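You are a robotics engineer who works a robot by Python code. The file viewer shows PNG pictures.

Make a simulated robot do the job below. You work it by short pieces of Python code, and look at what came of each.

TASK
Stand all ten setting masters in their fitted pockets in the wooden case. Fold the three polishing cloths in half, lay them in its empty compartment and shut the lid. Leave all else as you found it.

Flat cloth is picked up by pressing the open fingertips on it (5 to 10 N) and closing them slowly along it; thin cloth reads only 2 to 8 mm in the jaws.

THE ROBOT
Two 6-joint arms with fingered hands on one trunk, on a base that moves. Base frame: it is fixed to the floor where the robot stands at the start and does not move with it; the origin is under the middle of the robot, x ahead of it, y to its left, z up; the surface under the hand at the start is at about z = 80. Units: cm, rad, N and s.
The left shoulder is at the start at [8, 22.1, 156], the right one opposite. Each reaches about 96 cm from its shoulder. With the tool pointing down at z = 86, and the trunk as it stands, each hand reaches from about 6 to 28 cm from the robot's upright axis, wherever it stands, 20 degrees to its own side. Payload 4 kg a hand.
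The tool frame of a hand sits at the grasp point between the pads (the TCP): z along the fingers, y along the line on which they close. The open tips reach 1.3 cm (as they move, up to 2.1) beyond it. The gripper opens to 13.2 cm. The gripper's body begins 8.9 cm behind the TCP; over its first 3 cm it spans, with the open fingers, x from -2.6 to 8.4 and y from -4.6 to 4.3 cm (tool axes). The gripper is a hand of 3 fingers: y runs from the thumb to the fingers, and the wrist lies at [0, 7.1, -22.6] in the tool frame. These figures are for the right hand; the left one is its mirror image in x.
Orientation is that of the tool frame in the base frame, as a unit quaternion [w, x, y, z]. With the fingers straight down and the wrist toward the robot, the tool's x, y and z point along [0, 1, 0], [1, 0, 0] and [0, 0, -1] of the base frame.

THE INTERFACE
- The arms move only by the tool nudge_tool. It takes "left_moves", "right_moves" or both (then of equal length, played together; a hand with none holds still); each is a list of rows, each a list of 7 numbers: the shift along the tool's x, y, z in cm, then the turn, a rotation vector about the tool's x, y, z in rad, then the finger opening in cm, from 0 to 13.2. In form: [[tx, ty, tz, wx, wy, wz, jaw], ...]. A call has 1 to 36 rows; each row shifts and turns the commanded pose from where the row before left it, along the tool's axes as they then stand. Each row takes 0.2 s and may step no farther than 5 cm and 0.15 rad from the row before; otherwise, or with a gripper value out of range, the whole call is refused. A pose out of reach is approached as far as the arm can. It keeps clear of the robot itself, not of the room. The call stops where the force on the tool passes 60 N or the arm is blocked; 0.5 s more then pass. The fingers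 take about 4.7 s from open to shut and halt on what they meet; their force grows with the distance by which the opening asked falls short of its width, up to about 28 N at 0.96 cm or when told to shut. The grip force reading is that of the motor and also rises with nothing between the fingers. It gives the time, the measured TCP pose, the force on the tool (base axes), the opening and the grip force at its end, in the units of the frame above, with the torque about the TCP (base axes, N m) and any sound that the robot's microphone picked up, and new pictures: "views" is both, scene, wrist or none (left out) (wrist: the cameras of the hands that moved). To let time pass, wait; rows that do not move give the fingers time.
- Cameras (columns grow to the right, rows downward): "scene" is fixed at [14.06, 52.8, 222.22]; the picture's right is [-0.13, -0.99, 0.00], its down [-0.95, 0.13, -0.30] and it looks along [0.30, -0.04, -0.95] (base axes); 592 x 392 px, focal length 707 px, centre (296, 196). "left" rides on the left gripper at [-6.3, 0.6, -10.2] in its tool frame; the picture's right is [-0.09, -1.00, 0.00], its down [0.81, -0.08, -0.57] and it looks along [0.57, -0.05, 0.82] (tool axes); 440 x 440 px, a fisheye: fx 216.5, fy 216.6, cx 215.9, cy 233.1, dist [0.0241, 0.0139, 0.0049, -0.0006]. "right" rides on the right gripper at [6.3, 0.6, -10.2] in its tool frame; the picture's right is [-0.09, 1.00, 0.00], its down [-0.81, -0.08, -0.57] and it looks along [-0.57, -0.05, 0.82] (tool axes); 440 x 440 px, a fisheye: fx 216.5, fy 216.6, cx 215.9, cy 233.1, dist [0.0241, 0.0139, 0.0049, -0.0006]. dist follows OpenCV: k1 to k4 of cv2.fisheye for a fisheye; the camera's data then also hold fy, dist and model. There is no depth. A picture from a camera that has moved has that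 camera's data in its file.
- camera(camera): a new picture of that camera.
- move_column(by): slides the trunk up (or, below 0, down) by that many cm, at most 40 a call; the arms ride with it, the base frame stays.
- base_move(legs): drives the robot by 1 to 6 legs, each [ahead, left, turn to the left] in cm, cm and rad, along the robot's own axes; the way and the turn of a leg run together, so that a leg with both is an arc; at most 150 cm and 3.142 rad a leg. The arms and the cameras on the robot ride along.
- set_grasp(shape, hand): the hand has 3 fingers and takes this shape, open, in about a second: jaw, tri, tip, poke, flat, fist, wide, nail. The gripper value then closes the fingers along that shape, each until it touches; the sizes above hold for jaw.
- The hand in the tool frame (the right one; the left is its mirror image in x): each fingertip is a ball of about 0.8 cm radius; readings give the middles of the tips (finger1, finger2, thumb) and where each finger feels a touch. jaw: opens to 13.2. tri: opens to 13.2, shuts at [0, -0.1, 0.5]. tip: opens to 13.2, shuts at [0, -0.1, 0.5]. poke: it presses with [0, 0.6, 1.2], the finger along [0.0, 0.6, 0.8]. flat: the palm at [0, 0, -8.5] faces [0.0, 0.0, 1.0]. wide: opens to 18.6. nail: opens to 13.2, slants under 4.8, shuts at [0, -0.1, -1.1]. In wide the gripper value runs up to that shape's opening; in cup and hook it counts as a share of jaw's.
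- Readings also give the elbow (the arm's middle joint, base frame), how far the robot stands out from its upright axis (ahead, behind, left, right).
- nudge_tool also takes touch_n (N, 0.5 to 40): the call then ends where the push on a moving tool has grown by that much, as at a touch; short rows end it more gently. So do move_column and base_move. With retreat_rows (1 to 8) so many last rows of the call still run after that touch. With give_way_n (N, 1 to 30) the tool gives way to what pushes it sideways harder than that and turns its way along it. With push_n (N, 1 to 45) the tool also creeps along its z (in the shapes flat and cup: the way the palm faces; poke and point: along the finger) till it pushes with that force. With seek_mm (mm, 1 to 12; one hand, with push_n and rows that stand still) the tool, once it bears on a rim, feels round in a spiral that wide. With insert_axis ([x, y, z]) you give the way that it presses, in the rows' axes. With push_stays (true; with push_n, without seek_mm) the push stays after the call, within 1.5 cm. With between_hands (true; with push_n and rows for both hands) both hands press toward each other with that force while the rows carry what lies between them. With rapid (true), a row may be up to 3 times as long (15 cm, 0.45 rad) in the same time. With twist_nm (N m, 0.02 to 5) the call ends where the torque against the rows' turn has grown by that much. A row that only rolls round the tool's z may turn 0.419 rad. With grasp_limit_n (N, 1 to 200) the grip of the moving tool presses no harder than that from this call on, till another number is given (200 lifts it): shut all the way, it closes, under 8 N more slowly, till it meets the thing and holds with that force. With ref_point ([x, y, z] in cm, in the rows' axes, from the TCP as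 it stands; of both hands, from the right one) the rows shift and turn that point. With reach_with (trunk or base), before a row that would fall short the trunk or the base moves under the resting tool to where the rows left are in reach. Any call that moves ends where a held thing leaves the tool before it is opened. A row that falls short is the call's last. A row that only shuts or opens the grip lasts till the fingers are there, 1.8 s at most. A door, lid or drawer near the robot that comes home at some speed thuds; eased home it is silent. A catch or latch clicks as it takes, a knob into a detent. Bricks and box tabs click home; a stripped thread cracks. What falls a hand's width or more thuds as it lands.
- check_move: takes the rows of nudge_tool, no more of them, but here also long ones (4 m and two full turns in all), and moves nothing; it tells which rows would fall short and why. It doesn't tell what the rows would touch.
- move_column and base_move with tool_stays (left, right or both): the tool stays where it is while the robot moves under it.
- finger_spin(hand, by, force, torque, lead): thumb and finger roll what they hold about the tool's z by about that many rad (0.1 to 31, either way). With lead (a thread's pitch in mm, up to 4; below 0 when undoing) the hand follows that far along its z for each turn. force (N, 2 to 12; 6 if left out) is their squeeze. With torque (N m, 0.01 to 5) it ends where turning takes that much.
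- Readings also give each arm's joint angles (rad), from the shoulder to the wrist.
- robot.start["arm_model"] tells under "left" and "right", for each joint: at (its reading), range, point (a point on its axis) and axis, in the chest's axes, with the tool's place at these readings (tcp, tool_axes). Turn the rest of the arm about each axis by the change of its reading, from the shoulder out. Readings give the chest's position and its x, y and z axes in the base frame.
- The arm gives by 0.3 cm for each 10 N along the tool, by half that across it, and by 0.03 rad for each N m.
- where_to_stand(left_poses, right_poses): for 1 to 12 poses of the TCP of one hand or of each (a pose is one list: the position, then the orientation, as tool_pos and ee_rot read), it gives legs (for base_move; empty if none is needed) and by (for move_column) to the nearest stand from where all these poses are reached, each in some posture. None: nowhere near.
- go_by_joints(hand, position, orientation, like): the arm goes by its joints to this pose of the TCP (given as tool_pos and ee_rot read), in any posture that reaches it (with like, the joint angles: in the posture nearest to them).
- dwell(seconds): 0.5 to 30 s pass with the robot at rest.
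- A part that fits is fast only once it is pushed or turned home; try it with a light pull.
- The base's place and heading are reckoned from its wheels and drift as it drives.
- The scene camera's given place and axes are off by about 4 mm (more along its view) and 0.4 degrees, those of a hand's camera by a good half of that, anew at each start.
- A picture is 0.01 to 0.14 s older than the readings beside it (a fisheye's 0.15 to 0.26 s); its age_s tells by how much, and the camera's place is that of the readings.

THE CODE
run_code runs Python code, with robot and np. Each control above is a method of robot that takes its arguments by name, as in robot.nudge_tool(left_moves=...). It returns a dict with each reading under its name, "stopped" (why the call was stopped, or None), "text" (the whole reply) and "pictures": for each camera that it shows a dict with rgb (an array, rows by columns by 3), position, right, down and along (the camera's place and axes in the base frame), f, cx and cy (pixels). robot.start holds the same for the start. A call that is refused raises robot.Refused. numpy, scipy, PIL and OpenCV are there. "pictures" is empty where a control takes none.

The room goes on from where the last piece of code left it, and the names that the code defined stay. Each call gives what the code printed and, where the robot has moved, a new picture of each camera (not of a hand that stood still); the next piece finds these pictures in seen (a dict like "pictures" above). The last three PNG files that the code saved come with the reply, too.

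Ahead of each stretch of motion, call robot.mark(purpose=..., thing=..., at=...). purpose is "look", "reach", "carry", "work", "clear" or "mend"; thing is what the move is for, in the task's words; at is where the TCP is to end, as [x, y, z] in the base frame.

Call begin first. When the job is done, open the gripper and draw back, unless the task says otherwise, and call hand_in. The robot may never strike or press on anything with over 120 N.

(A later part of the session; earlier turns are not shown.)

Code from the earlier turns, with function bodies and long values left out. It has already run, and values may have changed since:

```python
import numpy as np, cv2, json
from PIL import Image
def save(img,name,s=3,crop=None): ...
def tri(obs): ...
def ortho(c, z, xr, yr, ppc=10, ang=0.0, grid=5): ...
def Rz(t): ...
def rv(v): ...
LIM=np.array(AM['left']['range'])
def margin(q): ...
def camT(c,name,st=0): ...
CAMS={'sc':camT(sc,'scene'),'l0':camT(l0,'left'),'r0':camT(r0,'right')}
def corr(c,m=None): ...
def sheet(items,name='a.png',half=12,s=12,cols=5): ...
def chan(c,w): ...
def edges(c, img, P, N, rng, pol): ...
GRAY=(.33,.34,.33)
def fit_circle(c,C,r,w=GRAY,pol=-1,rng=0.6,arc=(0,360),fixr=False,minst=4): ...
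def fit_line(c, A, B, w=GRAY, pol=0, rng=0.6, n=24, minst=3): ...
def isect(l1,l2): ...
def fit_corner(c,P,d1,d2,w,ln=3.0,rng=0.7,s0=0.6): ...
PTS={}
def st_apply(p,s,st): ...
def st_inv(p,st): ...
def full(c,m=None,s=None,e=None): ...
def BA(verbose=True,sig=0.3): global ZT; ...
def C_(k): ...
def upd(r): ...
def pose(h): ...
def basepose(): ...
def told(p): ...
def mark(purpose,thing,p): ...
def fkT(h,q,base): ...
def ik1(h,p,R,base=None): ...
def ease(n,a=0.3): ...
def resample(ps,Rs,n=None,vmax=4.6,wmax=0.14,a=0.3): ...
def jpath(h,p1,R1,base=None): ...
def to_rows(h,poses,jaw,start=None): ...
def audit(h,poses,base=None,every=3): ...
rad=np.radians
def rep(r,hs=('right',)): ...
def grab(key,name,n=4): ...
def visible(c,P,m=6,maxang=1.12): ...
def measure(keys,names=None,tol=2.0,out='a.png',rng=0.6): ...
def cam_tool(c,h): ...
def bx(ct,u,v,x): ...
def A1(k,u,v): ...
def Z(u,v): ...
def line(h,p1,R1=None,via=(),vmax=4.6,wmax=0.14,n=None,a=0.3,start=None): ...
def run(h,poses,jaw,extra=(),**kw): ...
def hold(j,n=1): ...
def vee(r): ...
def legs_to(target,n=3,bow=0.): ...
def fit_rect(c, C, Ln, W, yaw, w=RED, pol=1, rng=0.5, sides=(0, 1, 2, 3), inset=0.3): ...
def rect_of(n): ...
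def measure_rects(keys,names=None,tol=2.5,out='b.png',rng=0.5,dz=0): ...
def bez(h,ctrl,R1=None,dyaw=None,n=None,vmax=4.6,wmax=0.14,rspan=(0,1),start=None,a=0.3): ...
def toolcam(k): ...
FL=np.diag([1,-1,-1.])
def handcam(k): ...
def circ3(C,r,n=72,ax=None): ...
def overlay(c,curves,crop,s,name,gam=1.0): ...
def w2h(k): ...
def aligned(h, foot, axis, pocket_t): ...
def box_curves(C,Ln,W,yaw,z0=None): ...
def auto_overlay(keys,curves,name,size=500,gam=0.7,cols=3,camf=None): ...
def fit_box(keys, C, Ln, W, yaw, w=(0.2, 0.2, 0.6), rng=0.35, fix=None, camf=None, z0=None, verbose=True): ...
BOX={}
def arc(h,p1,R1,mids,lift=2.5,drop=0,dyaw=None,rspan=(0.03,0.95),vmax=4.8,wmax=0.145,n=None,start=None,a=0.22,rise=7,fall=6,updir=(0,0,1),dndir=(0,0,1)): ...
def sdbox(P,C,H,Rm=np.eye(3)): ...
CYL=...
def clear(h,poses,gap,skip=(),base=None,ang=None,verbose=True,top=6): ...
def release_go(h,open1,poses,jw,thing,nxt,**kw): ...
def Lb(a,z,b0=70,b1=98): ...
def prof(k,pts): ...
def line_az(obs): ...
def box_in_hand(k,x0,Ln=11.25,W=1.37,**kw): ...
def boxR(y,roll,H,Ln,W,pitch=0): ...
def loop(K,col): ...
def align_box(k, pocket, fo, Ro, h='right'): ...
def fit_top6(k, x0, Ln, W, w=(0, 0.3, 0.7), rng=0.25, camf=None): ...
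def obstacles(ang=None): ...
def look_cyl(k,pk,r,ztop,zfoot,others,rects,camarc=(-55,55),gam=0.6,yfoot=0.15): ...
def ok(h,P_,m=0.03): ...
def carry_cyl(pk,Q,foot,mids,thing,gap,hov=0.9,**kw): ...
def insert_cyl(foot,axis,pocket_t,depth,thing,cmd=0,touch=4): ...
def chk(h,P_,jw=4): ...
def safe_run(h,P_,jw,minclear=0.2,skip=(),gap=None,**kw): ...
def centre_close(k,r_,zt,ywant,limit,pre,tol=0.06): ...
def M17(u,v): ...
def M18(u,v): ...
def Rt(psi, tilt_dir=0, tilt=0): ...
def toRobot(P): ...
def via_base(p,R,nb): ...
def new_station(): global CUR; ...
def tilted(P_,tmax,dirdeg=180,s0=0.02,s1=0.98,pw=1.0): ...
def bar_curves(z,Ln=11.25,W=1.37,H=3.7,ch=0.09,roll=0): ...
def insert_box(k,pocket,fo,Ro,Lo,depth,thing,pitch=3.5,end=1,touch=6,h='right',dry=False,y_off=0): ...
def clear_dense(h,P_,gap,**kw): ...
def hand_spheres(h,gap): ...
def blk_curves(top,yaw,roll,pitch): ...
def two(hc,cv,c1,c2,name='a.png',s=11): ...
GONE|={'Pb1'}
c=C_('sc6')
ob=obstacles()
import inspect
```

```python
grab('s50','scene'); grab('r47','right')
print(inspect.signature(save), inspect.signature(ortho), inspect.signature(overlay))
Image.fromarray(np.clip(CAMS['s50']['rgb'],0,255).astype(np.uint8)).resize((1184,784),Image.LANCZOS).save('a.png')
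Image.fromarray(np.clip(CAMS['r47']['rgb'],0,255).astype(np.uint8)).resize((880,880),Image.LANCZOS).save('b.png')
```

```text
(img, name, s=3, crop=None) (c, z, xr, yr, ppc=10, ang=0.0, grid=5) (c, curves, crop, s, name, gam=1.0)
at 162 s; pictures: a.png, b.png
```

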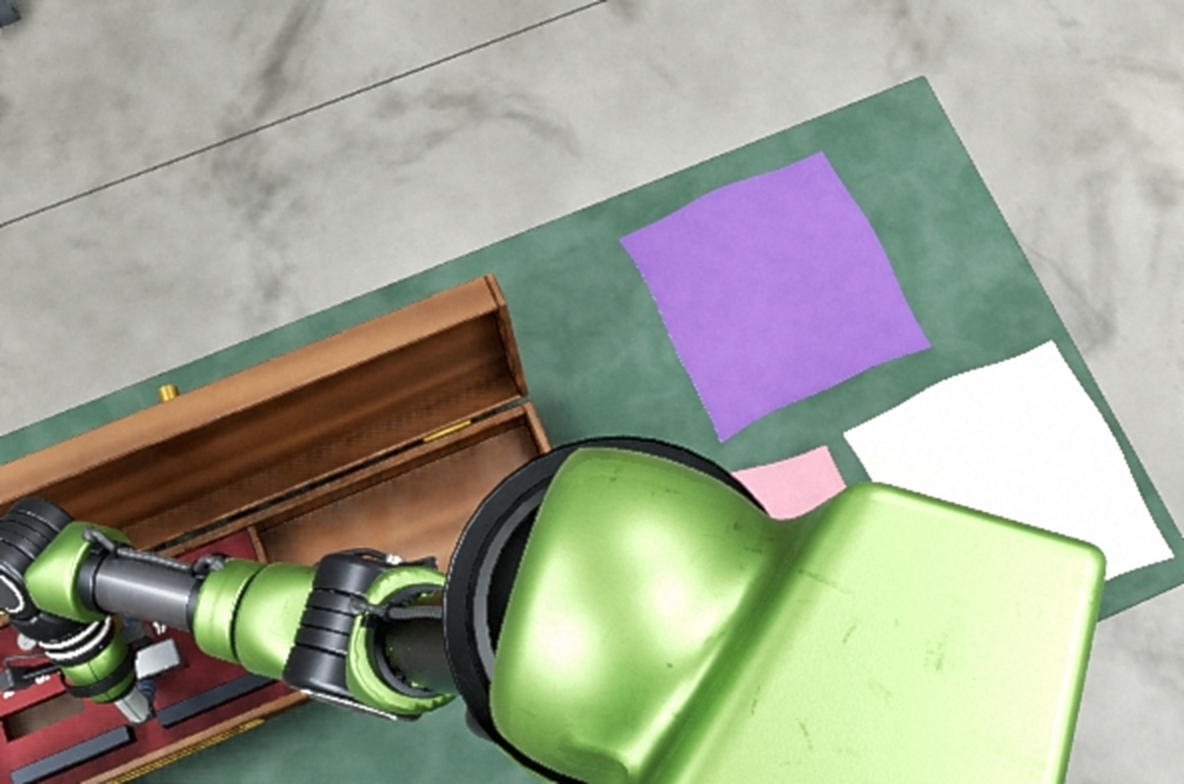

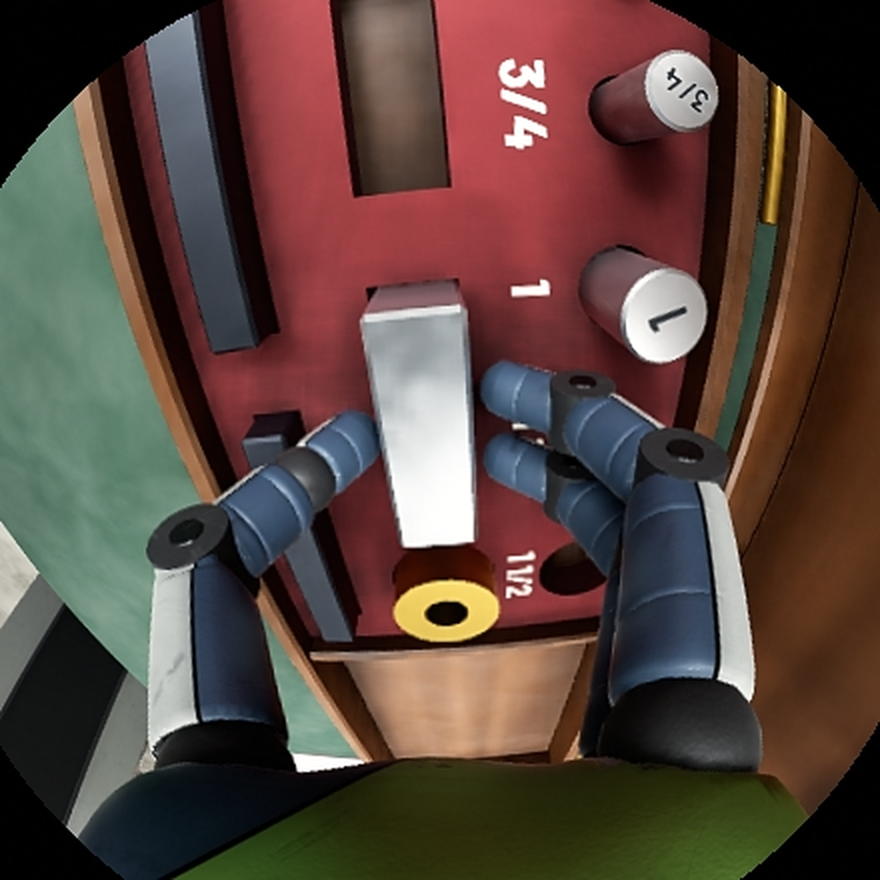

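```python
c=np.array(CYL['c112'][:2])
for psi in (285,290,295,300,305):
    for tilt,td in ((0,0),(5,300),(8,300),(8,0)):
        Q=Rt(psi,td,tilt); 
        P_=[(np.r_[c,z],Q) for z in (88.2,87,86,84.5)]
        o=clear('right',P_,5.4,skip=('c112',),verbose=False,top=2); s=ik1('right',*P_[-1])
        print(psi,tilt,td,o,None if s is None else (round(margin(s[0]),2),round(s[3],1)))
```

```text
285 0 0 [('lidtop', (0.38, 0, 42)), ('lidfront', (0.38, 0, 42))] (np.float64(0.44), np.float64(68.2))
285 5 300 [('lidtop', (0.99, 0, 42)), ('lidfront', (0.99, 0, 42))] (np.float64(0.41), np.float64(69.6))
285 8 300 [('lidtop', (1.37, 0, 42)), ('lidfront', (1.37, 0, 42))] (np.float64(0.4), np.float64(70.5))
285 8 0 [('lidtop', (2.33, 0, 42)), ('lidfront', (2.33, 0, 42))] (np.float64(0.43), np.float64(70.8))
290 0 0 [('lidtop', (0.38, 0, 42)), ('lidfront', (0.38, 0, 42))] (np.float64(0.4), np.float64(68.6))
290 5 300 [('lidtop', (0.99, 0, 42)), ('lidfront', (0.99, 0, 42))] (np.float64(0.38), np.float64(70.0))
290 8 300 [('lidtop', (1.37, 0, 42)), ('lidfront', (1.37, 0, 42))] (np.float64(0.38), np.float64(70.9))
290 8 0 [('lidtop', (2.33, 0, 42)), ('lidfront', (2.33, 0, 42))] (np.float64(0.41), np.float64(71.2))
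295 0 0 [('lidtop', (0.38, 0, 42)), ('lidfront', (0.38, 0, 42))] (np.float64(0.37), np.float64(69.0))
295 5 300 [('lidtop', (0.99, 0, 42)), ('lidfront', (0.99, 0, 42))] (np.float64(0.36), np.float64(70.4))
295 8 300 [('lidtop', (1.37, 0, 42)), ('lidfront', (1.37, 0, 42))] (np.float64(0.37), np.float64(71.3))
295 8 0 [('lidtop', (2.33, 0, 42)), ('lidfront', (2.33, 0, 42))] (np.float64(0.4), np.float64(71.6))
300 0 0 [('lidtop', (0.38, 0, 42)), ('lidfront', (0.38, 0, 42))] (np.float64(0.35), np.float64(69.3))
300 5 300 [('lidtop', (0.99, 0, 42)), ('lidfront', (0.99, 0, 42))] (np.float64(0.34), np.float64(70.7))
300 8 300 [('lidtop', (1.37, 0, 42)), ('lidfront', (1.37, 0, 42))] (np.float64(0.36), np.float64(71.6))
300 8 0 [('lidtop', (2.33, 0, 42)), ('lidfront', (2.33, 0, 42))] (np.float64(0.26), np.float64(72.0))
305 0 0 [('lidtop', (0.38, 0, 42)), ('lidfront', (0.38, 0, 42))] (np.float64(0.32), np.float64(69.7))
305 5 300 [('lidtop', (0.99, 0, 42)), ('lidfront', (0.99, 0, 42))] (np.float64(0.32), np.float64(71.0))
305 8 300 [('lidtop', (1.37, 0, 42)), ('lidfront', (1.37, 0, 42))] (np.float64(0.31), np.float64(71.9))
305 8 0 [('lidtop', (2.24, 0, 31)), ('lidfront', (2.33, 0, 42))] None
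at 162 s; pictures: none, as the robot has not moved
```

```python
Q=Rt(292,0,2); hv=np.r_[c,87.8]
res=[]
for m1 in [(56,62,92),(58,55,93)]:
  for m2 in [(52,16,95),(56,20,93),(58,16,93),(56,24,92)]:
    for m3 in [(76,14,93),(78,18,91),(80,20,91),(82,18,90)]:
        P_=arc('right',hv,Q,[m1,m2,m3],lift=2.8,drop=0,rise=5,fall=8,dndir=(0.25,-0.95,0.15),rspan=(0.08,0.8),a=0.22)
        jw=np.r_[[3.1]*3,np.linspace(3.1,5.4,5),[5.4]*40][:len(P_)]
        o=clear_dense('right',P_[2:-4],jw[2:-4],skip=('blk',),verbose=False,top=2)
        res.append((len(P_),o[0][1][0],m1,m2,m3,o))
for r in sorted(res,key=lambda r:-r[1])[:32]: print(r)
```

```text
(21, 0.28, (58, 55, 93), (52, 16, 95), (76, 14, 93), [('lidfront', (0.28, 20, 41)), ('lidR', (0.28, 20, 41))])
(21, 0.08, (56, 62, 92), (52, 16, 95), (76, 14, 93), [('lidfront', (0.08, 20, 41)), ('lidR', (0.08, 20, 41))])
(21, -0.55, (58, 55, 93), (52, 16, 95), (78, 18, 91), [('lidfront', (-0.55, 21, 41)), ('lidR', (-0.55, 21, 41))])
(21, -0.97, (58, 55, 93), (52, 16, 95), (82, 18, 90), [('lidfront', (-0.97, 20, 41)), ('lidR', (-0.97, 20, 41))])
(21, -1.0, (58, 55, 93), (56, 20, 93), (76, 14, 93), [('lidfront', (-1.0, 20, 41)), ('lidR', (-1.0, 20, 41))])
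(21, -1.21, (56, 62, 92), (56, 20, 93), (76, 14, 93), [('lidfront', (-1.21, 21, 41)), ('lidR', (-1.21, 21, 41))])
(21, -1.3, (56, 62, 92), (52, 16, 95), (78, 18, 91), [('lidfront', (-1.3, 21, 41)), ('lidR', (-1.3, 21, 41))])
(21, -1.38, (58, 55, 93), (58, 16, 93), (76, 14, 93), [('lidfront', (-1.38, 20, 41)), ('lidR', (-1.38, 20, 41))])
(21, -1.41, (56, 62, 92), (58, 16, 93), (76, 14, 93), [('lidfront', (-1.41, 20, 41)), ('lidR', (-1.41, 20, 41))])
(21, -1.42, (58, 55, 93), (52, 16, 95), (80, 20, 91), [('lidfront', (-1.42, 21, 41)), ('lidR', (-1.42, 21, 41))])
(20, -1.48, (56, 62, 92), (52, 16, 95), (80, 20, 91), [('lidfront', (-1.48, 20, 41)), ('lidR', (-1.48, 20, 41))])
(20, -1.53, (56, 62, 92), (56, 24, 92), (76, 14, 93), [('lidfront', (-1.53, 19, 41)), ('lidR', (-1.52, 20, 41))])
(20, -1.57, (56, 62, 92), (58, 16, 93), (78, 18, 91), [('lidfront', (-1.57, 19, 41)), ('lidR', (-1.4, 20, 41))])
(20, -1.57, (58, 55, 93), (56, 24, 92), (76, 14, 93), [('lidfront', (-1.57, 19, 41)), ('lidR', (-1.4, 19, 41))])
(21, -1.58, (58, 55, 93), (58, 16, 93), (78, 18, 91), [('lidfront', (-1.58, 20, 41)), ('lidR', (-1.38, 21, 41))])
(21, -1.59, (56, 62, 92), (52, 16, 95), (82, 18, 90), [('lidR', (-1.59, 21, 41)), ('lidfront', (-1.58, 21, 41))])
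(20, -1.59, (58, 55, 93), (56, 20, 93), (78, 18, 91), [('lidfront', (-1.59, 19, 41)), ('lidR', (-1.49, 20, 41))])
(20, -1.65, (56, 62, 92), (58, 16, 93), (82, 18, 90), [('lidR', (-1.65, 20, 41)), ('lidtop', (-1.64, 20, 41))])
(20, -1.74, (58, 55, 93), (56, 20, 93), (82, 18, 90), [('lidR', (-1.74, 20, 41)), ('lidfront', (-1.67, 19, 41))])
(21, -1.76, (58, 55, 93), (58, 16, 93), (82, 18, 90), [('lidfront', (-1.76, 20, 41)), ('lidR', (-1.59, 21, 41))])
(20, -1.9, (56, 62, 92), (56, 24, 92), (78, 18, 91), [('lidR', (-1.9, 20, 40)), ('lidtop', (-1.27, 21, 41))])
(20, -1.92, (58, 55, 93), (58, 16, 93), (80, 20, 91), [('lidfront', (-1.92, 19, 41)), ('lidR', (-1.52, 20, 41))])
(20, -2.01, (58, 55, 93), (56, 24, 92), (82, 18, 90), [('lidR', (-2.01, 20, 40)), ('lidtop', (-1.55, 20, 41))])
(20, -2.04, (56, 62, 92), (56, 20, 93), (80, 20, 91), [('lidR', (-2.04, 20, 40)), ('lidfront', (-1.65, 20, 41))])
(19, -2.07, (56, 62, 92), (56, 24, 92), (80, 20, 91), [('lidR', (-2.07, 19, 40)), ('lidtop', (-1.65, 19, 41))])
(20, -2.07, (58, 55, 93), (56, 24, 92), (80, 20, 91), [('lidR', (-2.07, 20, 40)), ('lidfront', (-1.59, 20, 41))])
(20, -2.09, (56, 62, 92), (56, 24, 92), (82, 18, 90), [('lidR', (-2.09, 20, 40)), ('lidtop', (-1.68, 20, 41))])
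(20, -2.2, (56, 62, 92), (56, 20, 93), (78, 18, 91), [('lidR', (-2.2, 20, 41)), ('lidfront', (-1.57, 20, 41))])
(20, -2.23, (58, 55, 93), (56, 24, 92), (78, 18, 91), [('lidR', (-2.23, 20, 41)), ('lidfront', (-1.5, 20, 41))])
(20, -2.28, (56, 62, 92), (58, 16, 93), (80, 20, 91), [('lidR', (-2.28, 20, 41)), ('lidfront', (-1.74, 20, 41))])
(20, -2.32, (56, 62, 92), (56, 20, 93), (82, 18, 90), [('lidR', (-2.32, 20, 41)), ('lidtop', (-1.52, 20, 41))])
(20, -2.36, (58, 55, 93), (56, 20, 93), (80, 20, 91), [('lidR', (-2.36, 20, 41)), ('lidfront', (-1.89, 20, 41))])
at 162 s; pictures: none, as the robot has not moved
```

```python
res=[]
for m1 in [(56,55,93),(54,45,93)]:
  for m2 in [(50,10,94),(54,8,93),(52,14,93),(56,4,93)]:
    for m3 in [(76,10,92),(80,10,91),(74,14,92),(78,14,91)]:
        P_=arc('right',hv,Q,[m1,m2,m3],lift=2.8,drop=0,rise=5,fall=10,dndir=(0.2,-0.97,0.12),rspan=(0.08,0.55),a=0.22)
        jw=np.r_[[3.1]*3,np.linspace(3.1,5.4,5),[5.4]*40][:len(P_)]
        o=clear_dense('right',P_[2:-3],jw[2:-3],skip=('blk',),verbose=False,top=2)
        L=sum(np.linalg.norm(a[0]-b[0]) for a,b in zip(P_,P_[1:]))
        res.append((len(P_),o[0][1][0],round(L,1),m1,m2,m3,o))
for r in sorted(res,key=lambda r:-r[1])[:32]: print(r)
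```

```text
(24, 1.49, np.float64(89.2), (54, 45, 93), (54, 8, 93), (80, 10, 91), [('lidtop', (1.49, 36, 42)), ('lidfront', (1.49, 36, 42))])
(24, 1.45, np.float64(89.2), (54, 45, 93), (50, 10, 94), (80, 10, 91), [('lidtop', (1.45, 36, 42)), ('lidfront', (1.45, 36, 42))])
(24, 1.45, np.float64(87.1), (54, 45, 93), (52, 14, 93), (80, 10, 91), [('lidtop', (1.45, 36, 42)), ('lidfront', (1.45, 36, 42))])
(25, 1.44, np.float64(90.7), (54, 45, 93), (56, 4, 93), (80, 10, 91), [('lidtop', (1.44, 38, 42)), ('lidfront', (1.44, 38, 42))])
(24, 1.43, np.float64(86.9), (56, 55, 93), (50, 10, 94), (80, 10, 91), [('lidtop', (1.43, 36, 42)), ('lidfront', (1.43, 36, 42))])
(24, 1.34, np.float64(88.2), (54, 45, 93), (56, 4, 93), (78, 14, 91), [('lidtop', (1.34, 36, 42)), ('lidfront', (1.34, 36, 42))])
(23, 1.33, np.float64(84.7), (54, 45, 93), (52, 14, 93), (78, 14, 91), [('lidtop', (1.33, 34, 42)), ('lidfront', (1.33, 34, 42))])
(23, 1.31, np.float64(84.6), (56, 55, 93), (50, 10, 94), (78, 14, 91), [('lidtop', (1.31, 34, 42)), ('lidfront', (1.31, 34, 42))])
(24, 1.3, np.float64(86.9), (54, 45, 93), (54, 8, 93), (78, 14, 91), [('lidtop', (1.3, 36, 42)), ('lidfront', (1.3, 36, 42))])
(24, 1.27, np.float64(86.9), (54, 45, 93), (50, 10, 94), (78, 14, 91), [('lidtop', (1.27, 36, 42)), ('lidfront', (1.27, 36, 42))])
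(23, 1.22, np.float64(84.9), (56, 55, 93), (52, 14, 93), (76, 10, 92), [('lidtop', (1.22, 34, 42)), ('lidfront', (1.22, 34, 42))])
(24, 1.21, np.float64(89.2), (54, 45, 93), (54, 8, 93), (76, 10, 92), [('lidtop', (1.21, 36, 42)), ('lidfront', (1.21, 36, 42))])
(24, 1.19, np.float64(86.9), (56, 55, 93), (54, 8, 93), (76, 10, 92), [('lidtop', (1.19, 36, 42)), ('lidfront', (1.19, 36, 42))])
(25, 1.18, np.float64(90.6), (54, 45, 93), (56, 4, 93), (76, 10, 92), [('lidtop', (1.18, 38, 42)), ('lidfront', (1.18, 38, 42))])
(24, 1.17, np.float64(88.2), (56, 55, 93), (56, 4, 93), (76, 10, 92), [('lidR', (1.17, 21, 41)), ('lidfront', (1.18, 21, 41))])
(24, 1.17, np.float64(89.3), (54, 45, 93), (50, 10, 94), (76, 10, 92), [('lidtop', (1.17, 36, 42)), ('lidfront', (1.17, 36, 42))])
(24, 1.17, np.float64(87.1), (54, 45, 93), (52, 14, 93), (76, 10, 92), [('lidtop', (1.17, 36, 42)), ('lidfront', (1.17, 36, 42))])
(24, 1.16, np.float64(87.0), (56, 55, 93), (50, 10, 94), (76, 10, 92), [('lidtop', (1.16, 36, 42)), ('lidfront', (1.16, 36, 42))])
(23, 1.04, np.float64(84.6), (56, 55, 93), (54, 8, 93), (74, 14, 92), [('lidtop', (1.04, 34, 42)), ('lidfront', (1.04, 34, 42))])
(24, 1.04, np.float64(88.3), (54, 45, 93), (56, 4, 93), (74, 14, 92), [('lidtop', (1.04, 36, 42)), ('lidfront', (1.04, 36, 42))])
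(24, 1.03, np.float64(85.9), (56, 55, 93), (56, 4, 93), (74, 14, 92), [('lidtop', (1.03, 36, 42)), ('lidfront', (1.03, 36, 42))])
(24, 1.01, np.float64(87.0), (54, 45, 93), (54, 8, 93), (74, 14, 92), [('lidtop', (1.01, 36, 42)), ('lidfront', (1.01, 36, 42))])
(23, 1.01, np.float64(84.9), (54, 45, 93), (52, 14, 93), (74, 14, 92), [('lidtop', (1.01, 34, 42)), ('lidfront', (1.01, 34, 42))])
(23, 1.0, np.float64(84.7), (56, 55, 93), (50, 10, 94), (74, 14, 92), [('lidtop', (1.0, 34, 42)), ('lidfront', (1.0, 34, 42))])
(23, 1.0, np.float64(82.7), (56, 55, 93), (52, 14, 93), (74, 14, 92), [('lidtop', (1.0, 34, 42)), ('lidfront', (1.0, 34, 42))])
(24, 0.97, np.float64(87.1), (54, 45, 93), (50, 10, 94), (74, 14, 92), [('lidtop', (0.97, 36, 42)), ('lidfront', (0.97, 36, 42))])
(24, 0.73, np.float64(86.9), (56, 55, 93), (54, 8, 93), (80, 10, 91), [('lidR', (0.73, 22, 41)), ('lidfront', (0.74, 22, 41))])
(23, 0.64, np.float64(84.5), (56, 55, 93), (54, 8, 93), (78, 14, 91), [('lidR', (0.64, 21, 41)), ('lidfront', (0.66, 21, 41))])
(24, 0.55, np.float64(85.8), (56, 55, 93), (56, 4, 93), (78, 14, 91), [('lidR', (0.55, 22, 41)), ('lidfront', (0.56, 22, 41))])
(23, 0.49, np.float64(82.5), (56, 55, 93), (52, 14, 93), (78, 14, 91), [('lidR', (0.49, 22, 41)), ('lidfront', (0.53, 22, 41))])
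(24, 0.44, np.float64(88.2), (56, 55, 93), (56, 4, 93), (80, 10, 91), [('lidR', (0.44, 21, 41)), ('lidfront', (0.45, 21, 41))])
(23, 0.41, np.float64(84.8), (56, 55, 93), (52, 14, 93), (80, 10, 91), [('lidR', (0.41, 21, 41)), ('lidfront', (0.44, 21, 41))])
at 162 s; pictures: none, as the robot has not moved
```

```python
Q=Rt(292,0,4); hv=np.r_[c+[0.15,-0.2],87.7]
P_=arc('right',hv,Q,[(56,55,93),(50,10,94),(80,12,91)],lift=2.8,drop=0,rise=5,fall=10,dndir=(0.2,-0.97,0.14),rspan=(0.08,0.55),a=0.22)
jw=np.r_[[3.1]*3,np.linspace(3.1,5.4,5),[5.4]*40][:len(P_)]
print([ (p.round(1).tolist()) for p,_ in P_[:6]])
o=clear_dense('right',P_[2:],jw[2:],skip=('blk',)); t=chk('right',P_); print(t)
if t.startswith('every') and o[0][1][0]>1.0:
    mark('reach','1 1/2 setting master',hv); run('right',P_,jw); grab('r48','right'); save(CAMS['r48']['rgb'],'a.png',2)
```

```text
[[58.4, 80.6, 87.0], [58.4, 80.6, 88.8], [58.2, 78.8, 90.4], [58.0, 75.7, 91.3], [57.7, 71.7, 91.8], [57.5, 67.1, 92.2]]
n 43 clear [('lidR', (1.02, 22, 41)), ('lidfront', (1.04, 22, 41)), ('lidtop', (1.59, 42, 42)), ('c112', (1.64, 40, 24)), ('c114', (3.62, 0, 12)), ('bar1', (4.59, 0, 24))] | margin (np.float64(-0.14), np.float64(68.8), np.float64(0.11))
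right hand would fall short: row 10, 12, 13, 14, 15, 16 (row 10: joint 5 at its end (1 is at the shoulder); short by 4.0 cm and 0.14 rad; another posture of the arm reaches the last pose; with reach_with the robot looks for a place from which the rows are in reach)
at 162 s; pictures: scene
```

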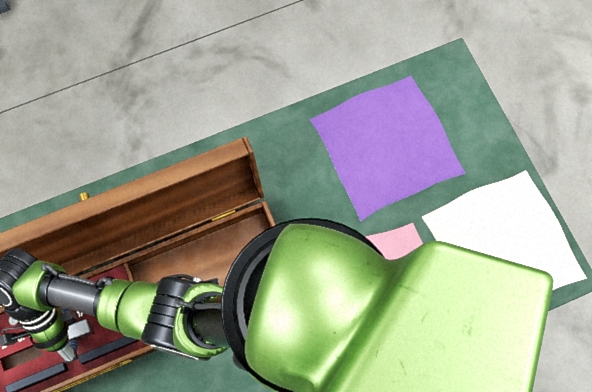

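```python
audit('right',P_,every=2); print(LIM)
```

```text
0 tcp [58.4 80.6 87. ] q [-0.02  0.37  0.93  0.52 -1.75  0.86] m 0.26 D 67.5 el [ 45.  56. 122.] wr [ 65.  81. 110.]
2 tcp [58.2 78.8 90.4] q [-0.    0.28  1.16  0.53 -1.88  0.92] m 0.12 D 64.1 el [ 43.  53. 121.] wr [ 65.  79. 113.]
4 tcp [57.7 71.7 91.8] q [ 0.11  0.1   1.44  0.54 -1.99  0.94] m 0.01 D 58.9 el [ 40.  48. 119.] wr [ 65.  71. 114.]
5 tcp [57.5 67.1 92.2] q [ 0.21  0.    1.57  0.56 -2.01  0.98] m -0.00 D 56.1 el [ 37.  45. 118.] wr [ 64.  66. 115.]
6 tcp [57.4 62.7 92.5] q [ 0.32 -0.08  1.67  0.57 -2.02  1.01] m -0.01 D 53.9 el [ 35.  43. 118.] wr [ 64.  61. 115.]
7 tcp [57.4 58.6 92.6] q [ 0.45 -0.15  1.73  0.58 -2.02  1.03] m -0.01 D 52.3 el [ 33.  42. 118.] wr [ 64.  56. 115.]
8 tcp [57.6 54.8 92.7] q [ 0.59 -0.19  1.78  0.58 -2.03  1.04] m -0.02 D 51.2 el [ 31.  41. 118.] wr [ 64.  51. 115.]
9 tcp [57.9 50.9 92.8] q [ 0.74 -0.22  1.8   0.58 -2.04  1.03] m -0.03 D 50.5 el [ 30.  42. 119.] wr [ 64.  46. 115.]
10 tcp [58.4 46.9 92.8] q [ 0.9  -0.23  1.81  0.57 -2.06  1.02] m -0.05 D 50.4 el [ 30.  43. 119.] wr [ 64.  42. 115.]
11 tcp [59.1 42.4 92.8] q [ 1.06 -0.21  1.79  0.55 -2.08  0.99] m -0.07 D 50.9 el [ 31.  43. 118.] wr [ 64.  37. 115.]
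12 tcp [60.2 38.  92.7] q [ 1.21 -0.16  1.74  0.53 -2.1   0.97] m -0.09 D 52.0 el [ 32.  43. 118.] wr [ 65.  32. 115.]
13 tcp [61.7 33.6 92.5] q [ 1.32 -0.08  1.66  0.5  -2.13  0.9 ] m -0.12 D 54.0 el [ 35.  42. 118.] wr [ 66.  27. 115.]
14 tcp [63.7 29.5 92.3] q [ 1.4   0.02  1.54  0.46 -2.15  0.82] m -0.14 D 56.7 el [ 38.  40. 119.] wr [ 68.  23. 115.]
15 tcp [66.6 25.9 91.9] q [ 1.44  0.14  1.39  0.42 -2.13  0.76] m -0.13 D 60.0 el [ 42.  38. 119.] wr [ 71.  19. 114.]
16 tcp [70.6 23.8 91.2] q [ 1.43  0.28  1.18  0.41 -2.07  0.74] m -0.06 D 63.8 el [ 46.  35. 121.] wr [ 75.  17. 114.]
18 tcp [78.  27.9 89.5] q [ 1.28  0.46  0.86  0.47 -1.88  0.81] m 0.13 D 68.4 el [ 53.  34. 124.] wr [ 82.  21. 112.]
20 tcp [79.9 34.9 88.4] q [ 1.15  0.45  0.83  0.53 -1.79  0.92] m 0.22 D 68.7 el [ 54.  37. 124.] wr [ 84.  28. 111.]
22 tcp [79.7 39.2 87.8] q [ 1.07  0.41  0.88  0.57 -1.75  0.99] m 0.26 D 68.1 el [ 53.  39. 123.] wr [ 84.  33. 110.]
23 tcp [79.5 40.2 87.7] q [ 1.05  0.4   0.89  0.58 -1.74  1.  ] m 0.26 D 68.0 el [ 52.  39. 123.] wr [ 84.  34. 110.]
[[-1.8675   1.8675 ]
 [-1.15192  2.16421]
 [ 0.       0.     ]
 [ 0.03491  2.56563]
 [-2.86234  2.86234]
 [-2.00713  2.00713]
 [-3.00197  3.00197]]
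at 162 s; pictures: none, as the robot has not moved
```

```python
for psi in (270,280,292):
  Q=Rt(psi,0,4)
  print(psi,clear('right',[(hv,Q),(np.r_[c,84.5],Rt(psi))],5.4,skip=('c112',),verbose=False,top=3))
  for tm,td in ((10,190),(14,190),(14,220)):
    for mids in ([(58,58,93),(54,14,94),(80,14,91)],[(58,55,93),(52,10,94),(80,12,91)]):
        P_=arc('right',hv,Q,mids,lift=2.8,drop=0,rise=5,fall=10,dndir=(0.2,-0.97,0.14),rspan=(0.08,0.7),a=0.22)
        P_=tilted(P_,tm,td,s0=0.04,s1=0.92)
        jw=np.r_[[3.1]*3,np.linspace(3.1,5.4,5),[5.4]*40][:len(P_)]
        o=clear_dense('right',P_[2:],jw[2:],skip=('blk','c112'),verbose=False,top=2); s=[ik1('right',*x) for x in P_]
        print('  ',tm,td,mids[1],len(P_),o,round(min(margin(x[0]) for x in s),2))
```

```text
270 [('lidtop', (0.45, 1, 48)), ('lidfront', (0.45, 1, 48)), ('lidR', (0.45, 1, 48))]
   10 190 (54, 14, 94) 23 [('lidfront', (0.6, 22, 41)), ('lidR', (0.6, 22, 41))] 0.05
   10 190 (52, 10, 94) 24 [('lidtop', (1.59, 42, 42)), ('lidfront', (1.59, 42, 42))] 0.03
   14 190 (54, 14, 94) 23 [('lidfront', (1.35, 22, 41)), ('lidR', (1.35, 22, 41))] 0.07
   14 190 (52, 10, 94) 24 [('lidtop', (1.59, 42, 42)), ('lidfront', (1.59, 42, 42))] 0.06
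   14 220 (54, 14, 94) 23 [('lidfront', (1.48, 22, 41)), ('lidR', (1.48, 22, 41))] 0.01
   14 220 (52, 10, 94) 24 [('lidtop', (1.59, 42, 42)), ('lidfront', (1.59, 42, 42))] -0.04
280 [('lidtop', (0.93, 1, 43)), ('lidfront', (0.93, 1, 43)), ('lidR', (0.99, 1, 43))]
   10 190 (54, 14, 94) 22 [('lidfront', (0.57, 21, 41)), ('lidR', (0.57, 21, 41))] 0.0
   10 190 (52, 10, 94) 23 [('lidtop', (1.59, 40, 42)), ('lidfront', (1.59, 40, 42))] -0.03
   14 190 (54, 14, 94) 22 [('lidfront', (1.12, 21, 41)), ('lidR', (1.12, 21, 41))] 0.03
   14 190 (52, 10, 94) 23 [('lidtop', (1.59, 40, 42)), ('lidfront', (1.59, 40, 42))] -0.01
   14 220 (54, 14, 94) 22 [('lidfront', (1.12, 20, 41)), ('lidR', (1.12, 20, 41))] -0.05
   14 220 (52, 10, 94) 23 [('lidtop', (1.59, 40, 42)), ('lidfront', (1.59, 40, 42))] -0.09
292 [('lidtop', (1.02, 1, 42)), ('lidfront', (1.39, 1, 43)), ('lidR', (1.46, 1, 43))]
   10 190 (54, 14, 94) 22 [('lidfront', (0.18, 21, 41)), ('lidR', (0.18, 21, 41))] -0.07
   10 190 (52, 10, 94) 23 [('lidtop', (1.59, 40, 42)), ('lidfront', (1.59, 40, 42))] -0.1
   14 190 (54, 14, 94) 22 [('lidfront', (0.77, 21, 41)), ('lidR', (0.77, 21, 41))] -0.04
   14 190 (52, 10, 94) 23 [('lidtop', (1.59, 40, 42)), ('lidfront', (1.59, 40, 42))] -0.07
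   14 220 (54, 14, 94) 22 [('lidfront', (1.1, 20, 41)), ('lidR', (1.1, 20, 41))] -0.12
   14 220 (52, 10, 94) 23 [('lidtop', (1.59, 40, 42)), ('lidfront', (1.59, 40, 42))] -0.15
at 162 s; pictures: none, as the robot has not moved
```

```python
import time
from scipy.optimize import minimize
def fastclear(h,poses,gaps,skip=(),base=None,ang=None,extra=None):
    ob=obstacles(ang); gaps=np.broadcast_to(gaps,len(poses)); Ps=[];rs=[];ms=[];Ds=[]
    for (p,R),g in zip(poses,gaps):
        sp=hand_spheres(h,g); P=p+sp[:,:3]@R.T; r=sp[:,3]; s=ik1(h,p,R,base)
        if s is None: ms.append(-0.5); Ds.append(75); P=np.vstack([P,np.tile(P[-1],(9,1))]); r=np.r_[r,[0]*9]
        else:
            ms.append(margin(s[0])); Ds.append(s[3]); P=np.vstack([P,np.linspace(s[2],s[1],9)]); r=np.r_[r,[6,5,4.3,4.3,4.5,5.3,5.5,6,6.8]]
        if extra is not None: P=np.vstack([P,p+extra[:,:3]@R.T]); r=np.r_[r,extra[:,3]]
        Ps.append(P); rs.append(r)
    n=len(Ps[0]); P=np.vstack(Ps); r=np.concatenate(rs); d=np.full(len(P),99.)
    for k,o in ob.items():
        if k not in skip: d=np.minimum(d,sdbox(P,*o)-r)
    for k,x in BOX.items():
        if k not in skip: d=np.minimum(d,sdbox(P,np.array([x[0],x[1],x[2]-2]),np.array([x[3]/2,x[4]/2,2]),Rz(x[5]))-r)
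    for k,(a_,b_,rr,zt) in CYL.items():
        if k not in skip:
            q=np.stack([np.hypot(P[:,0]-a_,P[:,1]-b_)-rr,P[:,2]-zt],1); d=np.minimum(d,np.linalg.norm(np.maximum(q,0),axis=1)+np.minimum(q.max(1),0)-r)
    return d.reshape(-1,n).min(1),np.array(ms),np.array(Ds)
def bump(P_,vec,s0=0.04,s1=0.94):
    ps=np.array([p for p,_ in P_]); s=np.r_[0,np.cumsum(np.linalg.norm(np.diff(ps,axis=0),axis=1))]; s/=s[-1]
    u=np.clip((s-s0)/(s1-s0),0,1); vec=np.asarray(vec,float)
    return [(p,rv(np.r_[vec[:2],0]*np.sin(np.pi*x))@Rz(vec[2]*np.sin(np.pi*x))@R) for (p,R),x in zip(P_,u)]
def restep(P_,h='right',start=None,a=0.22,vmax=4.8,wmax=0.145):
    s=start or pose(h); return resample([s[0]]+[p for p,_ in P_],[s[1]]+[R for _,R in P_],vmax=vmax,wmax=wmax,a=a)
Q=Rt(286,0,4)
def mk(x,n=30):
    mids=[(x[0],x[1],93),(x[2],x[3],93.5),(x[4],x[5],91)]
    P_=arc('right',hv,Q,mids,lift=2.8,drop=0,rise=5,fall=10,dndir=(0.2,-0.97,0.14),rspan=(0.08,0.7),a=0.02,n=n)
    return bump(P_,x[6:9]/30)
def cost(x):
    P_=mk(x); d,m,D=fastclear('right',P_[1:],5.4,skip=('blk','c112'))
    L=sum(np.linalg.norm(a[0]-b[0]) for a,b in zip(P_,P_[1:]))
    return L+0.08*np.sum(x[6:9]**2)+30*np.sum(np.maximum(0,1.6-d[:-3])**2)+3000*np.sum(np.maximum(0,0.08-m)**2)
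t0=time.time(); x0=np.array([58,55,52,10,80,12,0,-7,-5.]); print(cost(x0),time.time()-t0)
r_=minimize(cost,x0,method='Powell',options=dict(maxfev=500,xtol=0.1,ftol=1e-3)); print(r_.x.round(1),r_.fun,time.time()-t0)
P_=restep(mk(r_.x,80)); jw=np.r_[[3.1]*3,np.linspace(3.1,5.4,5),[5.4]*40][:len(P_)]
clear_dense('right',P_[2:],jw[2:],skip=('blk',)); print(chk('right',P_)); audit('right',P_)
```

```text
111.95072343993651 0.0137939453125
[62.2 62.6 52.1 18.5 73.9 14.8 -0.3 -8.5 -3.2] 84.39859783180314 6.243396520614624
n 39 clear [('lidtop', (1.24, 29, 31)), ('lidR', (1.24, 29, 31)), ('lidfront', (1.33, 22, 41)), ('c112', (1.62, 36, 24)), ('c114', (3.7, 0, 12)), ('bar1', (4.93, 0, 24))] | margin (np.float64(0.08), np.float64(67.8), np.float64(0.11))
every row is in reach
0 tcp [58.4 80.6 87. ] q [-0.02  0.37  0.93  0.52 -1.75  0.86] m 0.26 D 67.5 el [ 45.  56. 122.] wr [ 65.  81. 110.]
3 tcp [58.9 75.3 91.5] q [ 0.03  0.17  1.36  0.49 -1.92  0.94] m 0.09 D 60.5 el [ 41.  50. 120.] wr [ 64.  75. 115.]
6 tcp [59.4 62.2 92.6] q [ 0.29 -0.16  1.77  0.46 -1.84  1.02] m 0.17 D 51.3 el [ 33.  41. 118.] wr [ 61.  60. 116.]
9 tcp [60.4 50.1 92.7] q [ 0.75 -0.34  1.91  0.5  -1.77  0.92] m 0.24 D 47.6 el [ 26.  41. 119.] wr [ 60.  45. 116.]
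12 tcp [63.2 37.  92.3] q [ 1.29 -0.24  1.81  0.57 -1.88  0.81] m 0.13 D 50.3 el [ 30.  44. 119.] wr [ 61.  31. 115.]
15 tcp [71.4 26.9 90.8] q [ 1.42  0.14  1.37  0.55 -1.91  0.85] m 0.09 D 60.4 el [ 42.  38. 119.] wr [ 71.  20. 113.]
18 tcp [79.4 34.6 88.5] q [ 1.16  0.4   0.92  0.57 -1.76  1.01] m 0.24 D 67.6 el [ 52.  37. 123.] wr [ 83.  28. 111.]
21 tcp [79.5 40.2 87.7] q [ 1.05  0.37  0.93  0.61 -1.7   1.09] m 0.30 D 67.5 el [ 51.  39. 123.] wr [ 83.  33. 110.]
at 162 s; pictures: scene
```

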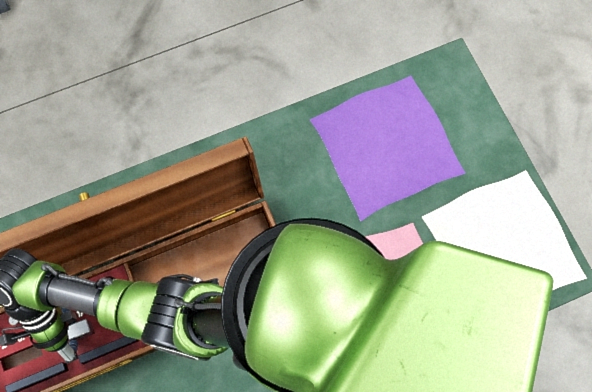

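```python
def cost(x):
    P_=mk(x,40); d,m,D=fastclear('right',P_[1:],5.4,skip=('blk','c112'))
    L=sum(np.linalg.norm(a[0]-b[0]) for a,b in zip(P_,P_[1:])); want=np.r_[[2.7]*(len(d)-7),np.linspace(2.5,1.5,7)]
    return L+0.08*np.sum(x[6:9]**2)+30*np.sum(np.maximum(0,want-d)**2)+3000*np.sum(np.maximum(0,0.08-m)**2)
r_=minimize(cost,r_.x,method='Powell',options=dict(maxfev=900,xtol=0.1,ftol=1e-3)); print(r_.x.round(1),r_.fun)
P_=restep(mk(r_.x,80)); jw=np.r_[[3.1]*3,np.linspace(3.1,5.4,5),[5.4]*40][:len(P_)]
print(fastclear('right',P_,jw,skip=('blk',))[0].round(1))
o=clear_dense('right',P_[2:],jw[2:],skip=('blk',)); t=chk('right',P_); print(t)
if t.startswith('every') and o[0][1][0]>1.3:
    mark('reach','1 1/2 setting master',hv); run('right',P_,jw); grab('r48','right'); save(CAMS['r48']['rgb'],'a.png',2)
```

```text
[34.  61.3 58.5  9.2 81.4 20.3 -2.3 -6.  -4.7] 92.34330444777632
[1.6 2.5 4.2 4.9 5.5 5.9 6.  6.  6.  6.1 6.4 7.  6.5 3.4 3.1 3.2 3.2 2.5
 2.7 2.2 1.9 1.6 1.6]
n 41 clear [('lidtop', (1.59, 40, 42)), ('lidfront', (1.59, 40, 42)), ('c112', (1.62, 38, 24)), ('lidR', (1.92, 37, 42)), ('bar1', (4.24, 0, 24)), ('c114', (4.42, 0, 12))] | margin (np.float64(0.07), np.float64(68.1), np.float64(0.12))
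right hand would fall short: row 10, 11 (row 10: the arm would meet the robot's body; short by 3.8 cm and 0.122 rad; another posture of the arm reaches the last pose; with reach_with the robot looks for a place from which the rows are in reach)
at 162 s; pictures: scene
```

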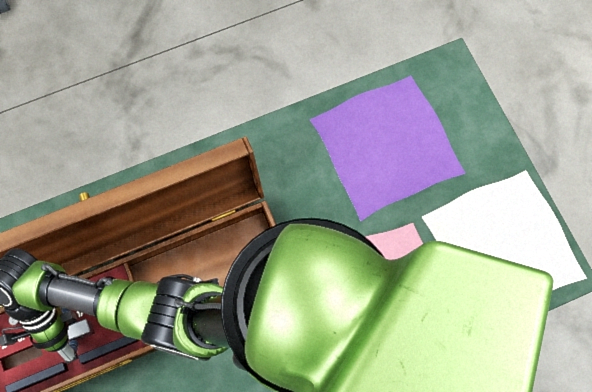

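```python
def cost(x):
    P_=mk(x,40); d,m,D=fastclear('right',P_[1:],5.4,skip=('blk','c112'))
    L=sum(np.linalg.norm(a[0]-b[0]) for a,b in zip(P_,P_[1:])); want=np.r_[[2.7]*(len(d)-7),np.linspace(2.5,1.5,7)]
    return L+0.08*np.sum(x[6:9]**2)+30*np.sum(np.maximum(0,want-d)**2)+3000*np.sum(np.maximum(0,0.08-m)**2)+5*np.sum(np.maximum(0,48-D)**2)
r_=minimize(cost,np.array([60,60,54,10,80,17,-1,-8,-4.]),method='Powell',options=dict(maxfev=1200,xtol=0.1,ftol=1e-3)); print(r_.x.round(1),r_.fun)
P_=restep(mk(r_.x,80)); jw=np.r_[[3.1]*3,np.linspace(3.1,5.4,5),[5.4]*40][:len(P_)]
print(fastclear('right',P_,jw,skip=('blk',))[0].round(1))
o=clear_dense('right',P_[2:],jw[2:],skip=('blk',)); t=chk('right',P_); print(t)
if t.startswith('every') and o[0][1][0]>1.3:
    mark('reach','1 1/2 setting master',hv); run('right',P_,jw); grab('r48','right'); save(CAMS['r48']['rgb'],'a.png',2)
```

```text
[ 56.1  50.1  56.3   2.8  82.3  12.9  -0.5  -5.8 -10.7] 104.8706596248593
[1.6 2.4 3.6 4.5 5.2 5.8 6.4 7.7 7.8 6.9 5.9 4.7 3.2 2.9 5.5 6.3 8.  6.8
 4.6 3.3 2.2 1.9 1.6 1.6]
n 43 clear [('lidtop', (1.59, 42, 42)), ('lidfront', (1.59, 42, 42)), ('c112', (1.62, 40, 24)), ('lidR', (1.92, 39, 42)), ('c114', (3.64, 0, 12)), ('bar1', (4.56, 0, 24))] | margin (np.float64(0.07), np.float64(68.3), np.float64(0.11))
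every row is in reach
t 167.7 stopped: None
 right p [79.42 40.1  87.69] yaw 285.8 z-axis [-0.07   0.001 -0.998] F [0.5 0.5 0. ] T [-0.07  0.07  0.03] gap 5.42 grip 0.1 
 right_fingertips: [[1.12, 3.5, 0.48], [-1.2, 3.53, 0.5], [0.08, -3.57, 0.39]] | right joints allow a turn about the tool's z of: [1.745, -4.189] | base [ 12.306  50.434   0.871 155.97 ]
at 168 s; pictures: scene, right, a.png
```

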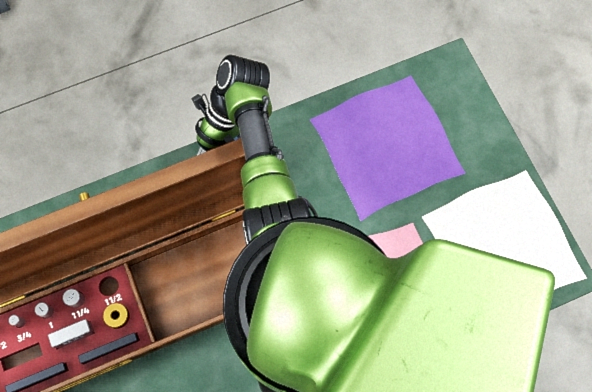

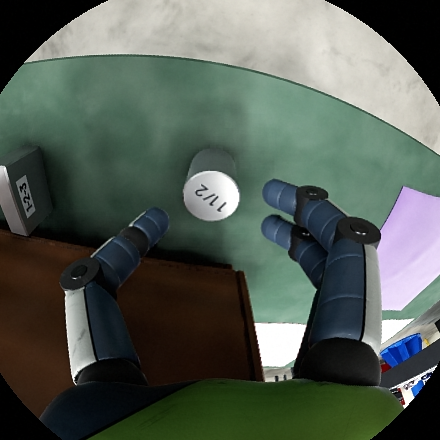

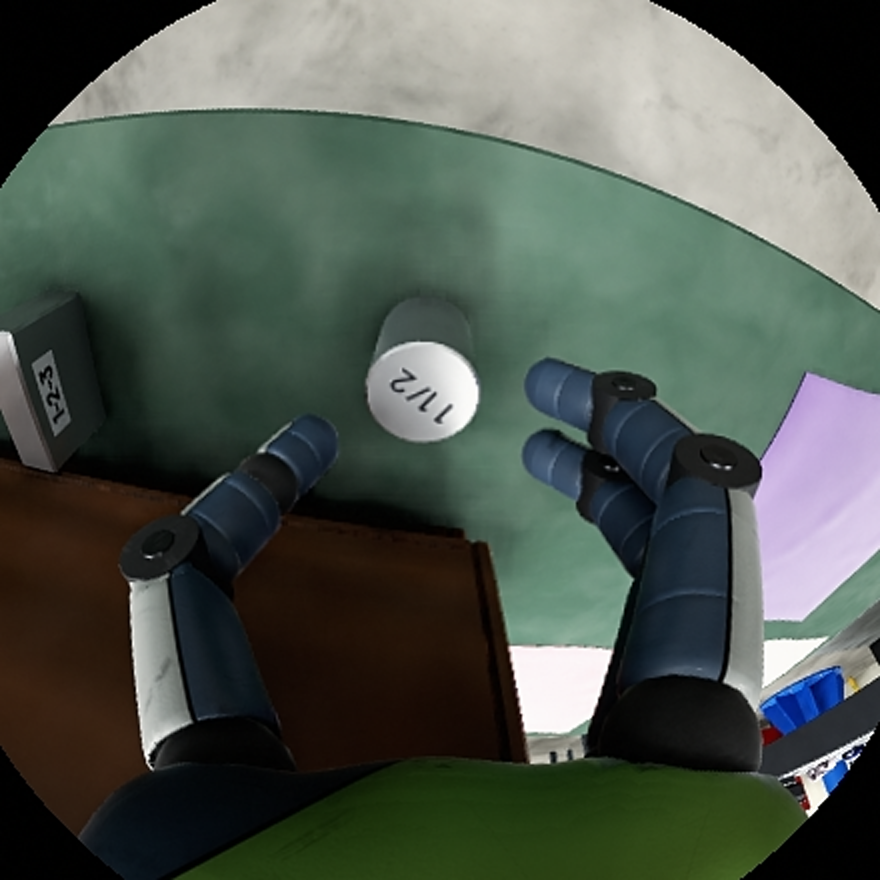

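```python
cm=C_('r48')
f=fit_circle(cm,np.r_[c,85],1.87,GRAY,-1,0.6); print(f['C'],f['r'],f['mad'])
f2=fit_circle(cm,f['C'],1.87,GRAY,-1,0.3); print(f2['C'],f2['r'],f2['mad'])
overlay(cm,[(circ3(f2['C'],f2['r']),(255,0,255)),(circ3(np.r_[f2['C'][:2],79.95],1.905),(0,255,255))],np.array([160,130,260,240]),8,'a.png',0.8)
```

```text
[79.31056009 40.38840433 85.        ] 1.881638120321814 0.015986532019528488
[79.31057531 40.38838739 85.        ] 1.8816256990240303 0.016024980032719016
at 168 s; pictures: a.png
```

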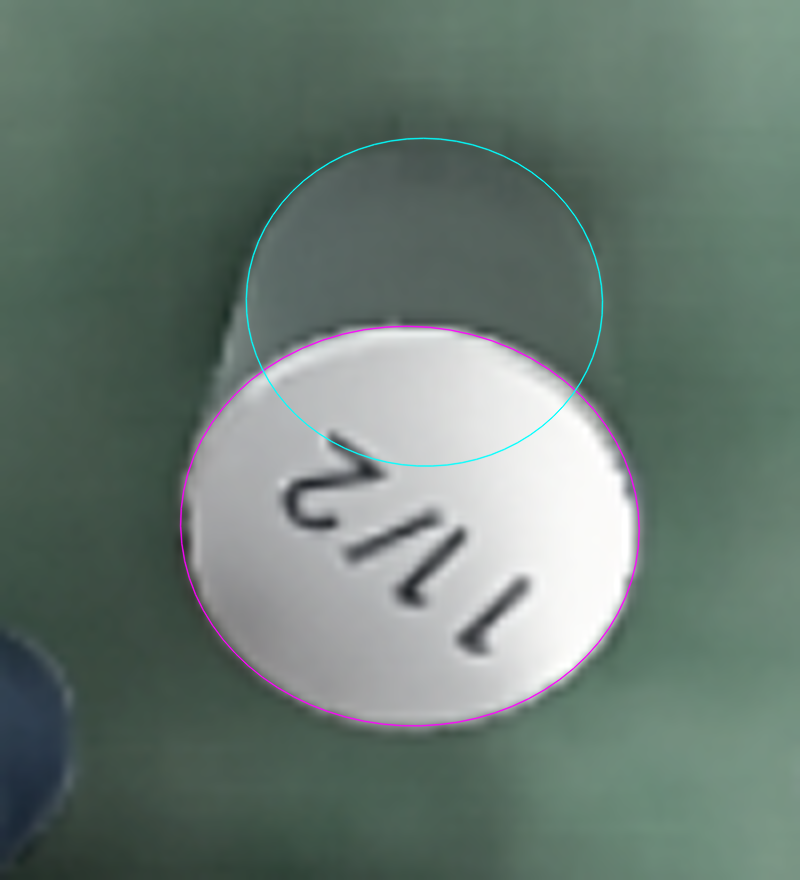

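```python
c=f2['C'][:2].copy(); CYL['c112']=(c[0],c[1],1.9,85)
Q=Rt(288); pg=np.r_[c,84.5]-Q@[-0.06,0.07,0]
p0,R0=pose('right')
P_=[(np.r_[pg[:2]*.7+p0[:2]*.3,87.1],Rt(286.5,0,3.2)),(np.r_[pg[:2],86.2],Rt(287.3,0,2)),(np.r_[pg[:2],85.3],Rt(288,0,0.8)),(np.r_[pg[:2],84.75],Q),(pg,Q)]
jw=[5.3,5.1,4.8,4.5,4.4]
clear('right',P_,jw); print(chk('right',P_))
mark('reach','1 1/2 setting master',pg); run('right',P_,jw,touch_n=5)
grab('r49','right'); hc=handcam('r49'); f=fit_circle(hc,[0,-.07,.5],1.87,GRAY,-1,0.45); print(FL@f['C'],f['r'],f['mad'])
overlay(hc,[(circ3(f['C'],f['r']),(255,0,255))],np.array([140,130,290,280]),6,'a.png',0.8)
```

```text
n 5 clear [('c112', (0.35, 4, 24)), ('lidtop', (0.97, 3, 42)), ('lidfront', (1.2, 3, 43)), ('lidR', (1.27, 3, 43)), ('table', (3.28, 4, 0)), ('lidback', (5.18, 4, 29))] | margin (np.float64(0.32), np.float64(68.5), np.float64(0.04))
every row is in reach
t 170.2 stopped: None
 right p [79.32 40.53 84.5 ] yaw 288.1 z-axis [ 0.    -0.004 -1.   ] F [ 0.1 -0.2  0.5] T [ 0.02 -0.01  0.01] gap 4.4 grip 0.0 
 right_fingertips: [[1.22, 3.05, 0.52], [-1.23, 2.96, 0.52], [0.02, -3.11, 0.39]] | right joints allow a turn about the tool's z of: [1.745, -4.189] | base [ 12.306  50.434   0.871 155.97 ]
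[-0.0073495   0.13974923 -0.5       ] 1.892133458972159 0.015403089743820986
at 170 s; pictures: scene, right, a.png
```

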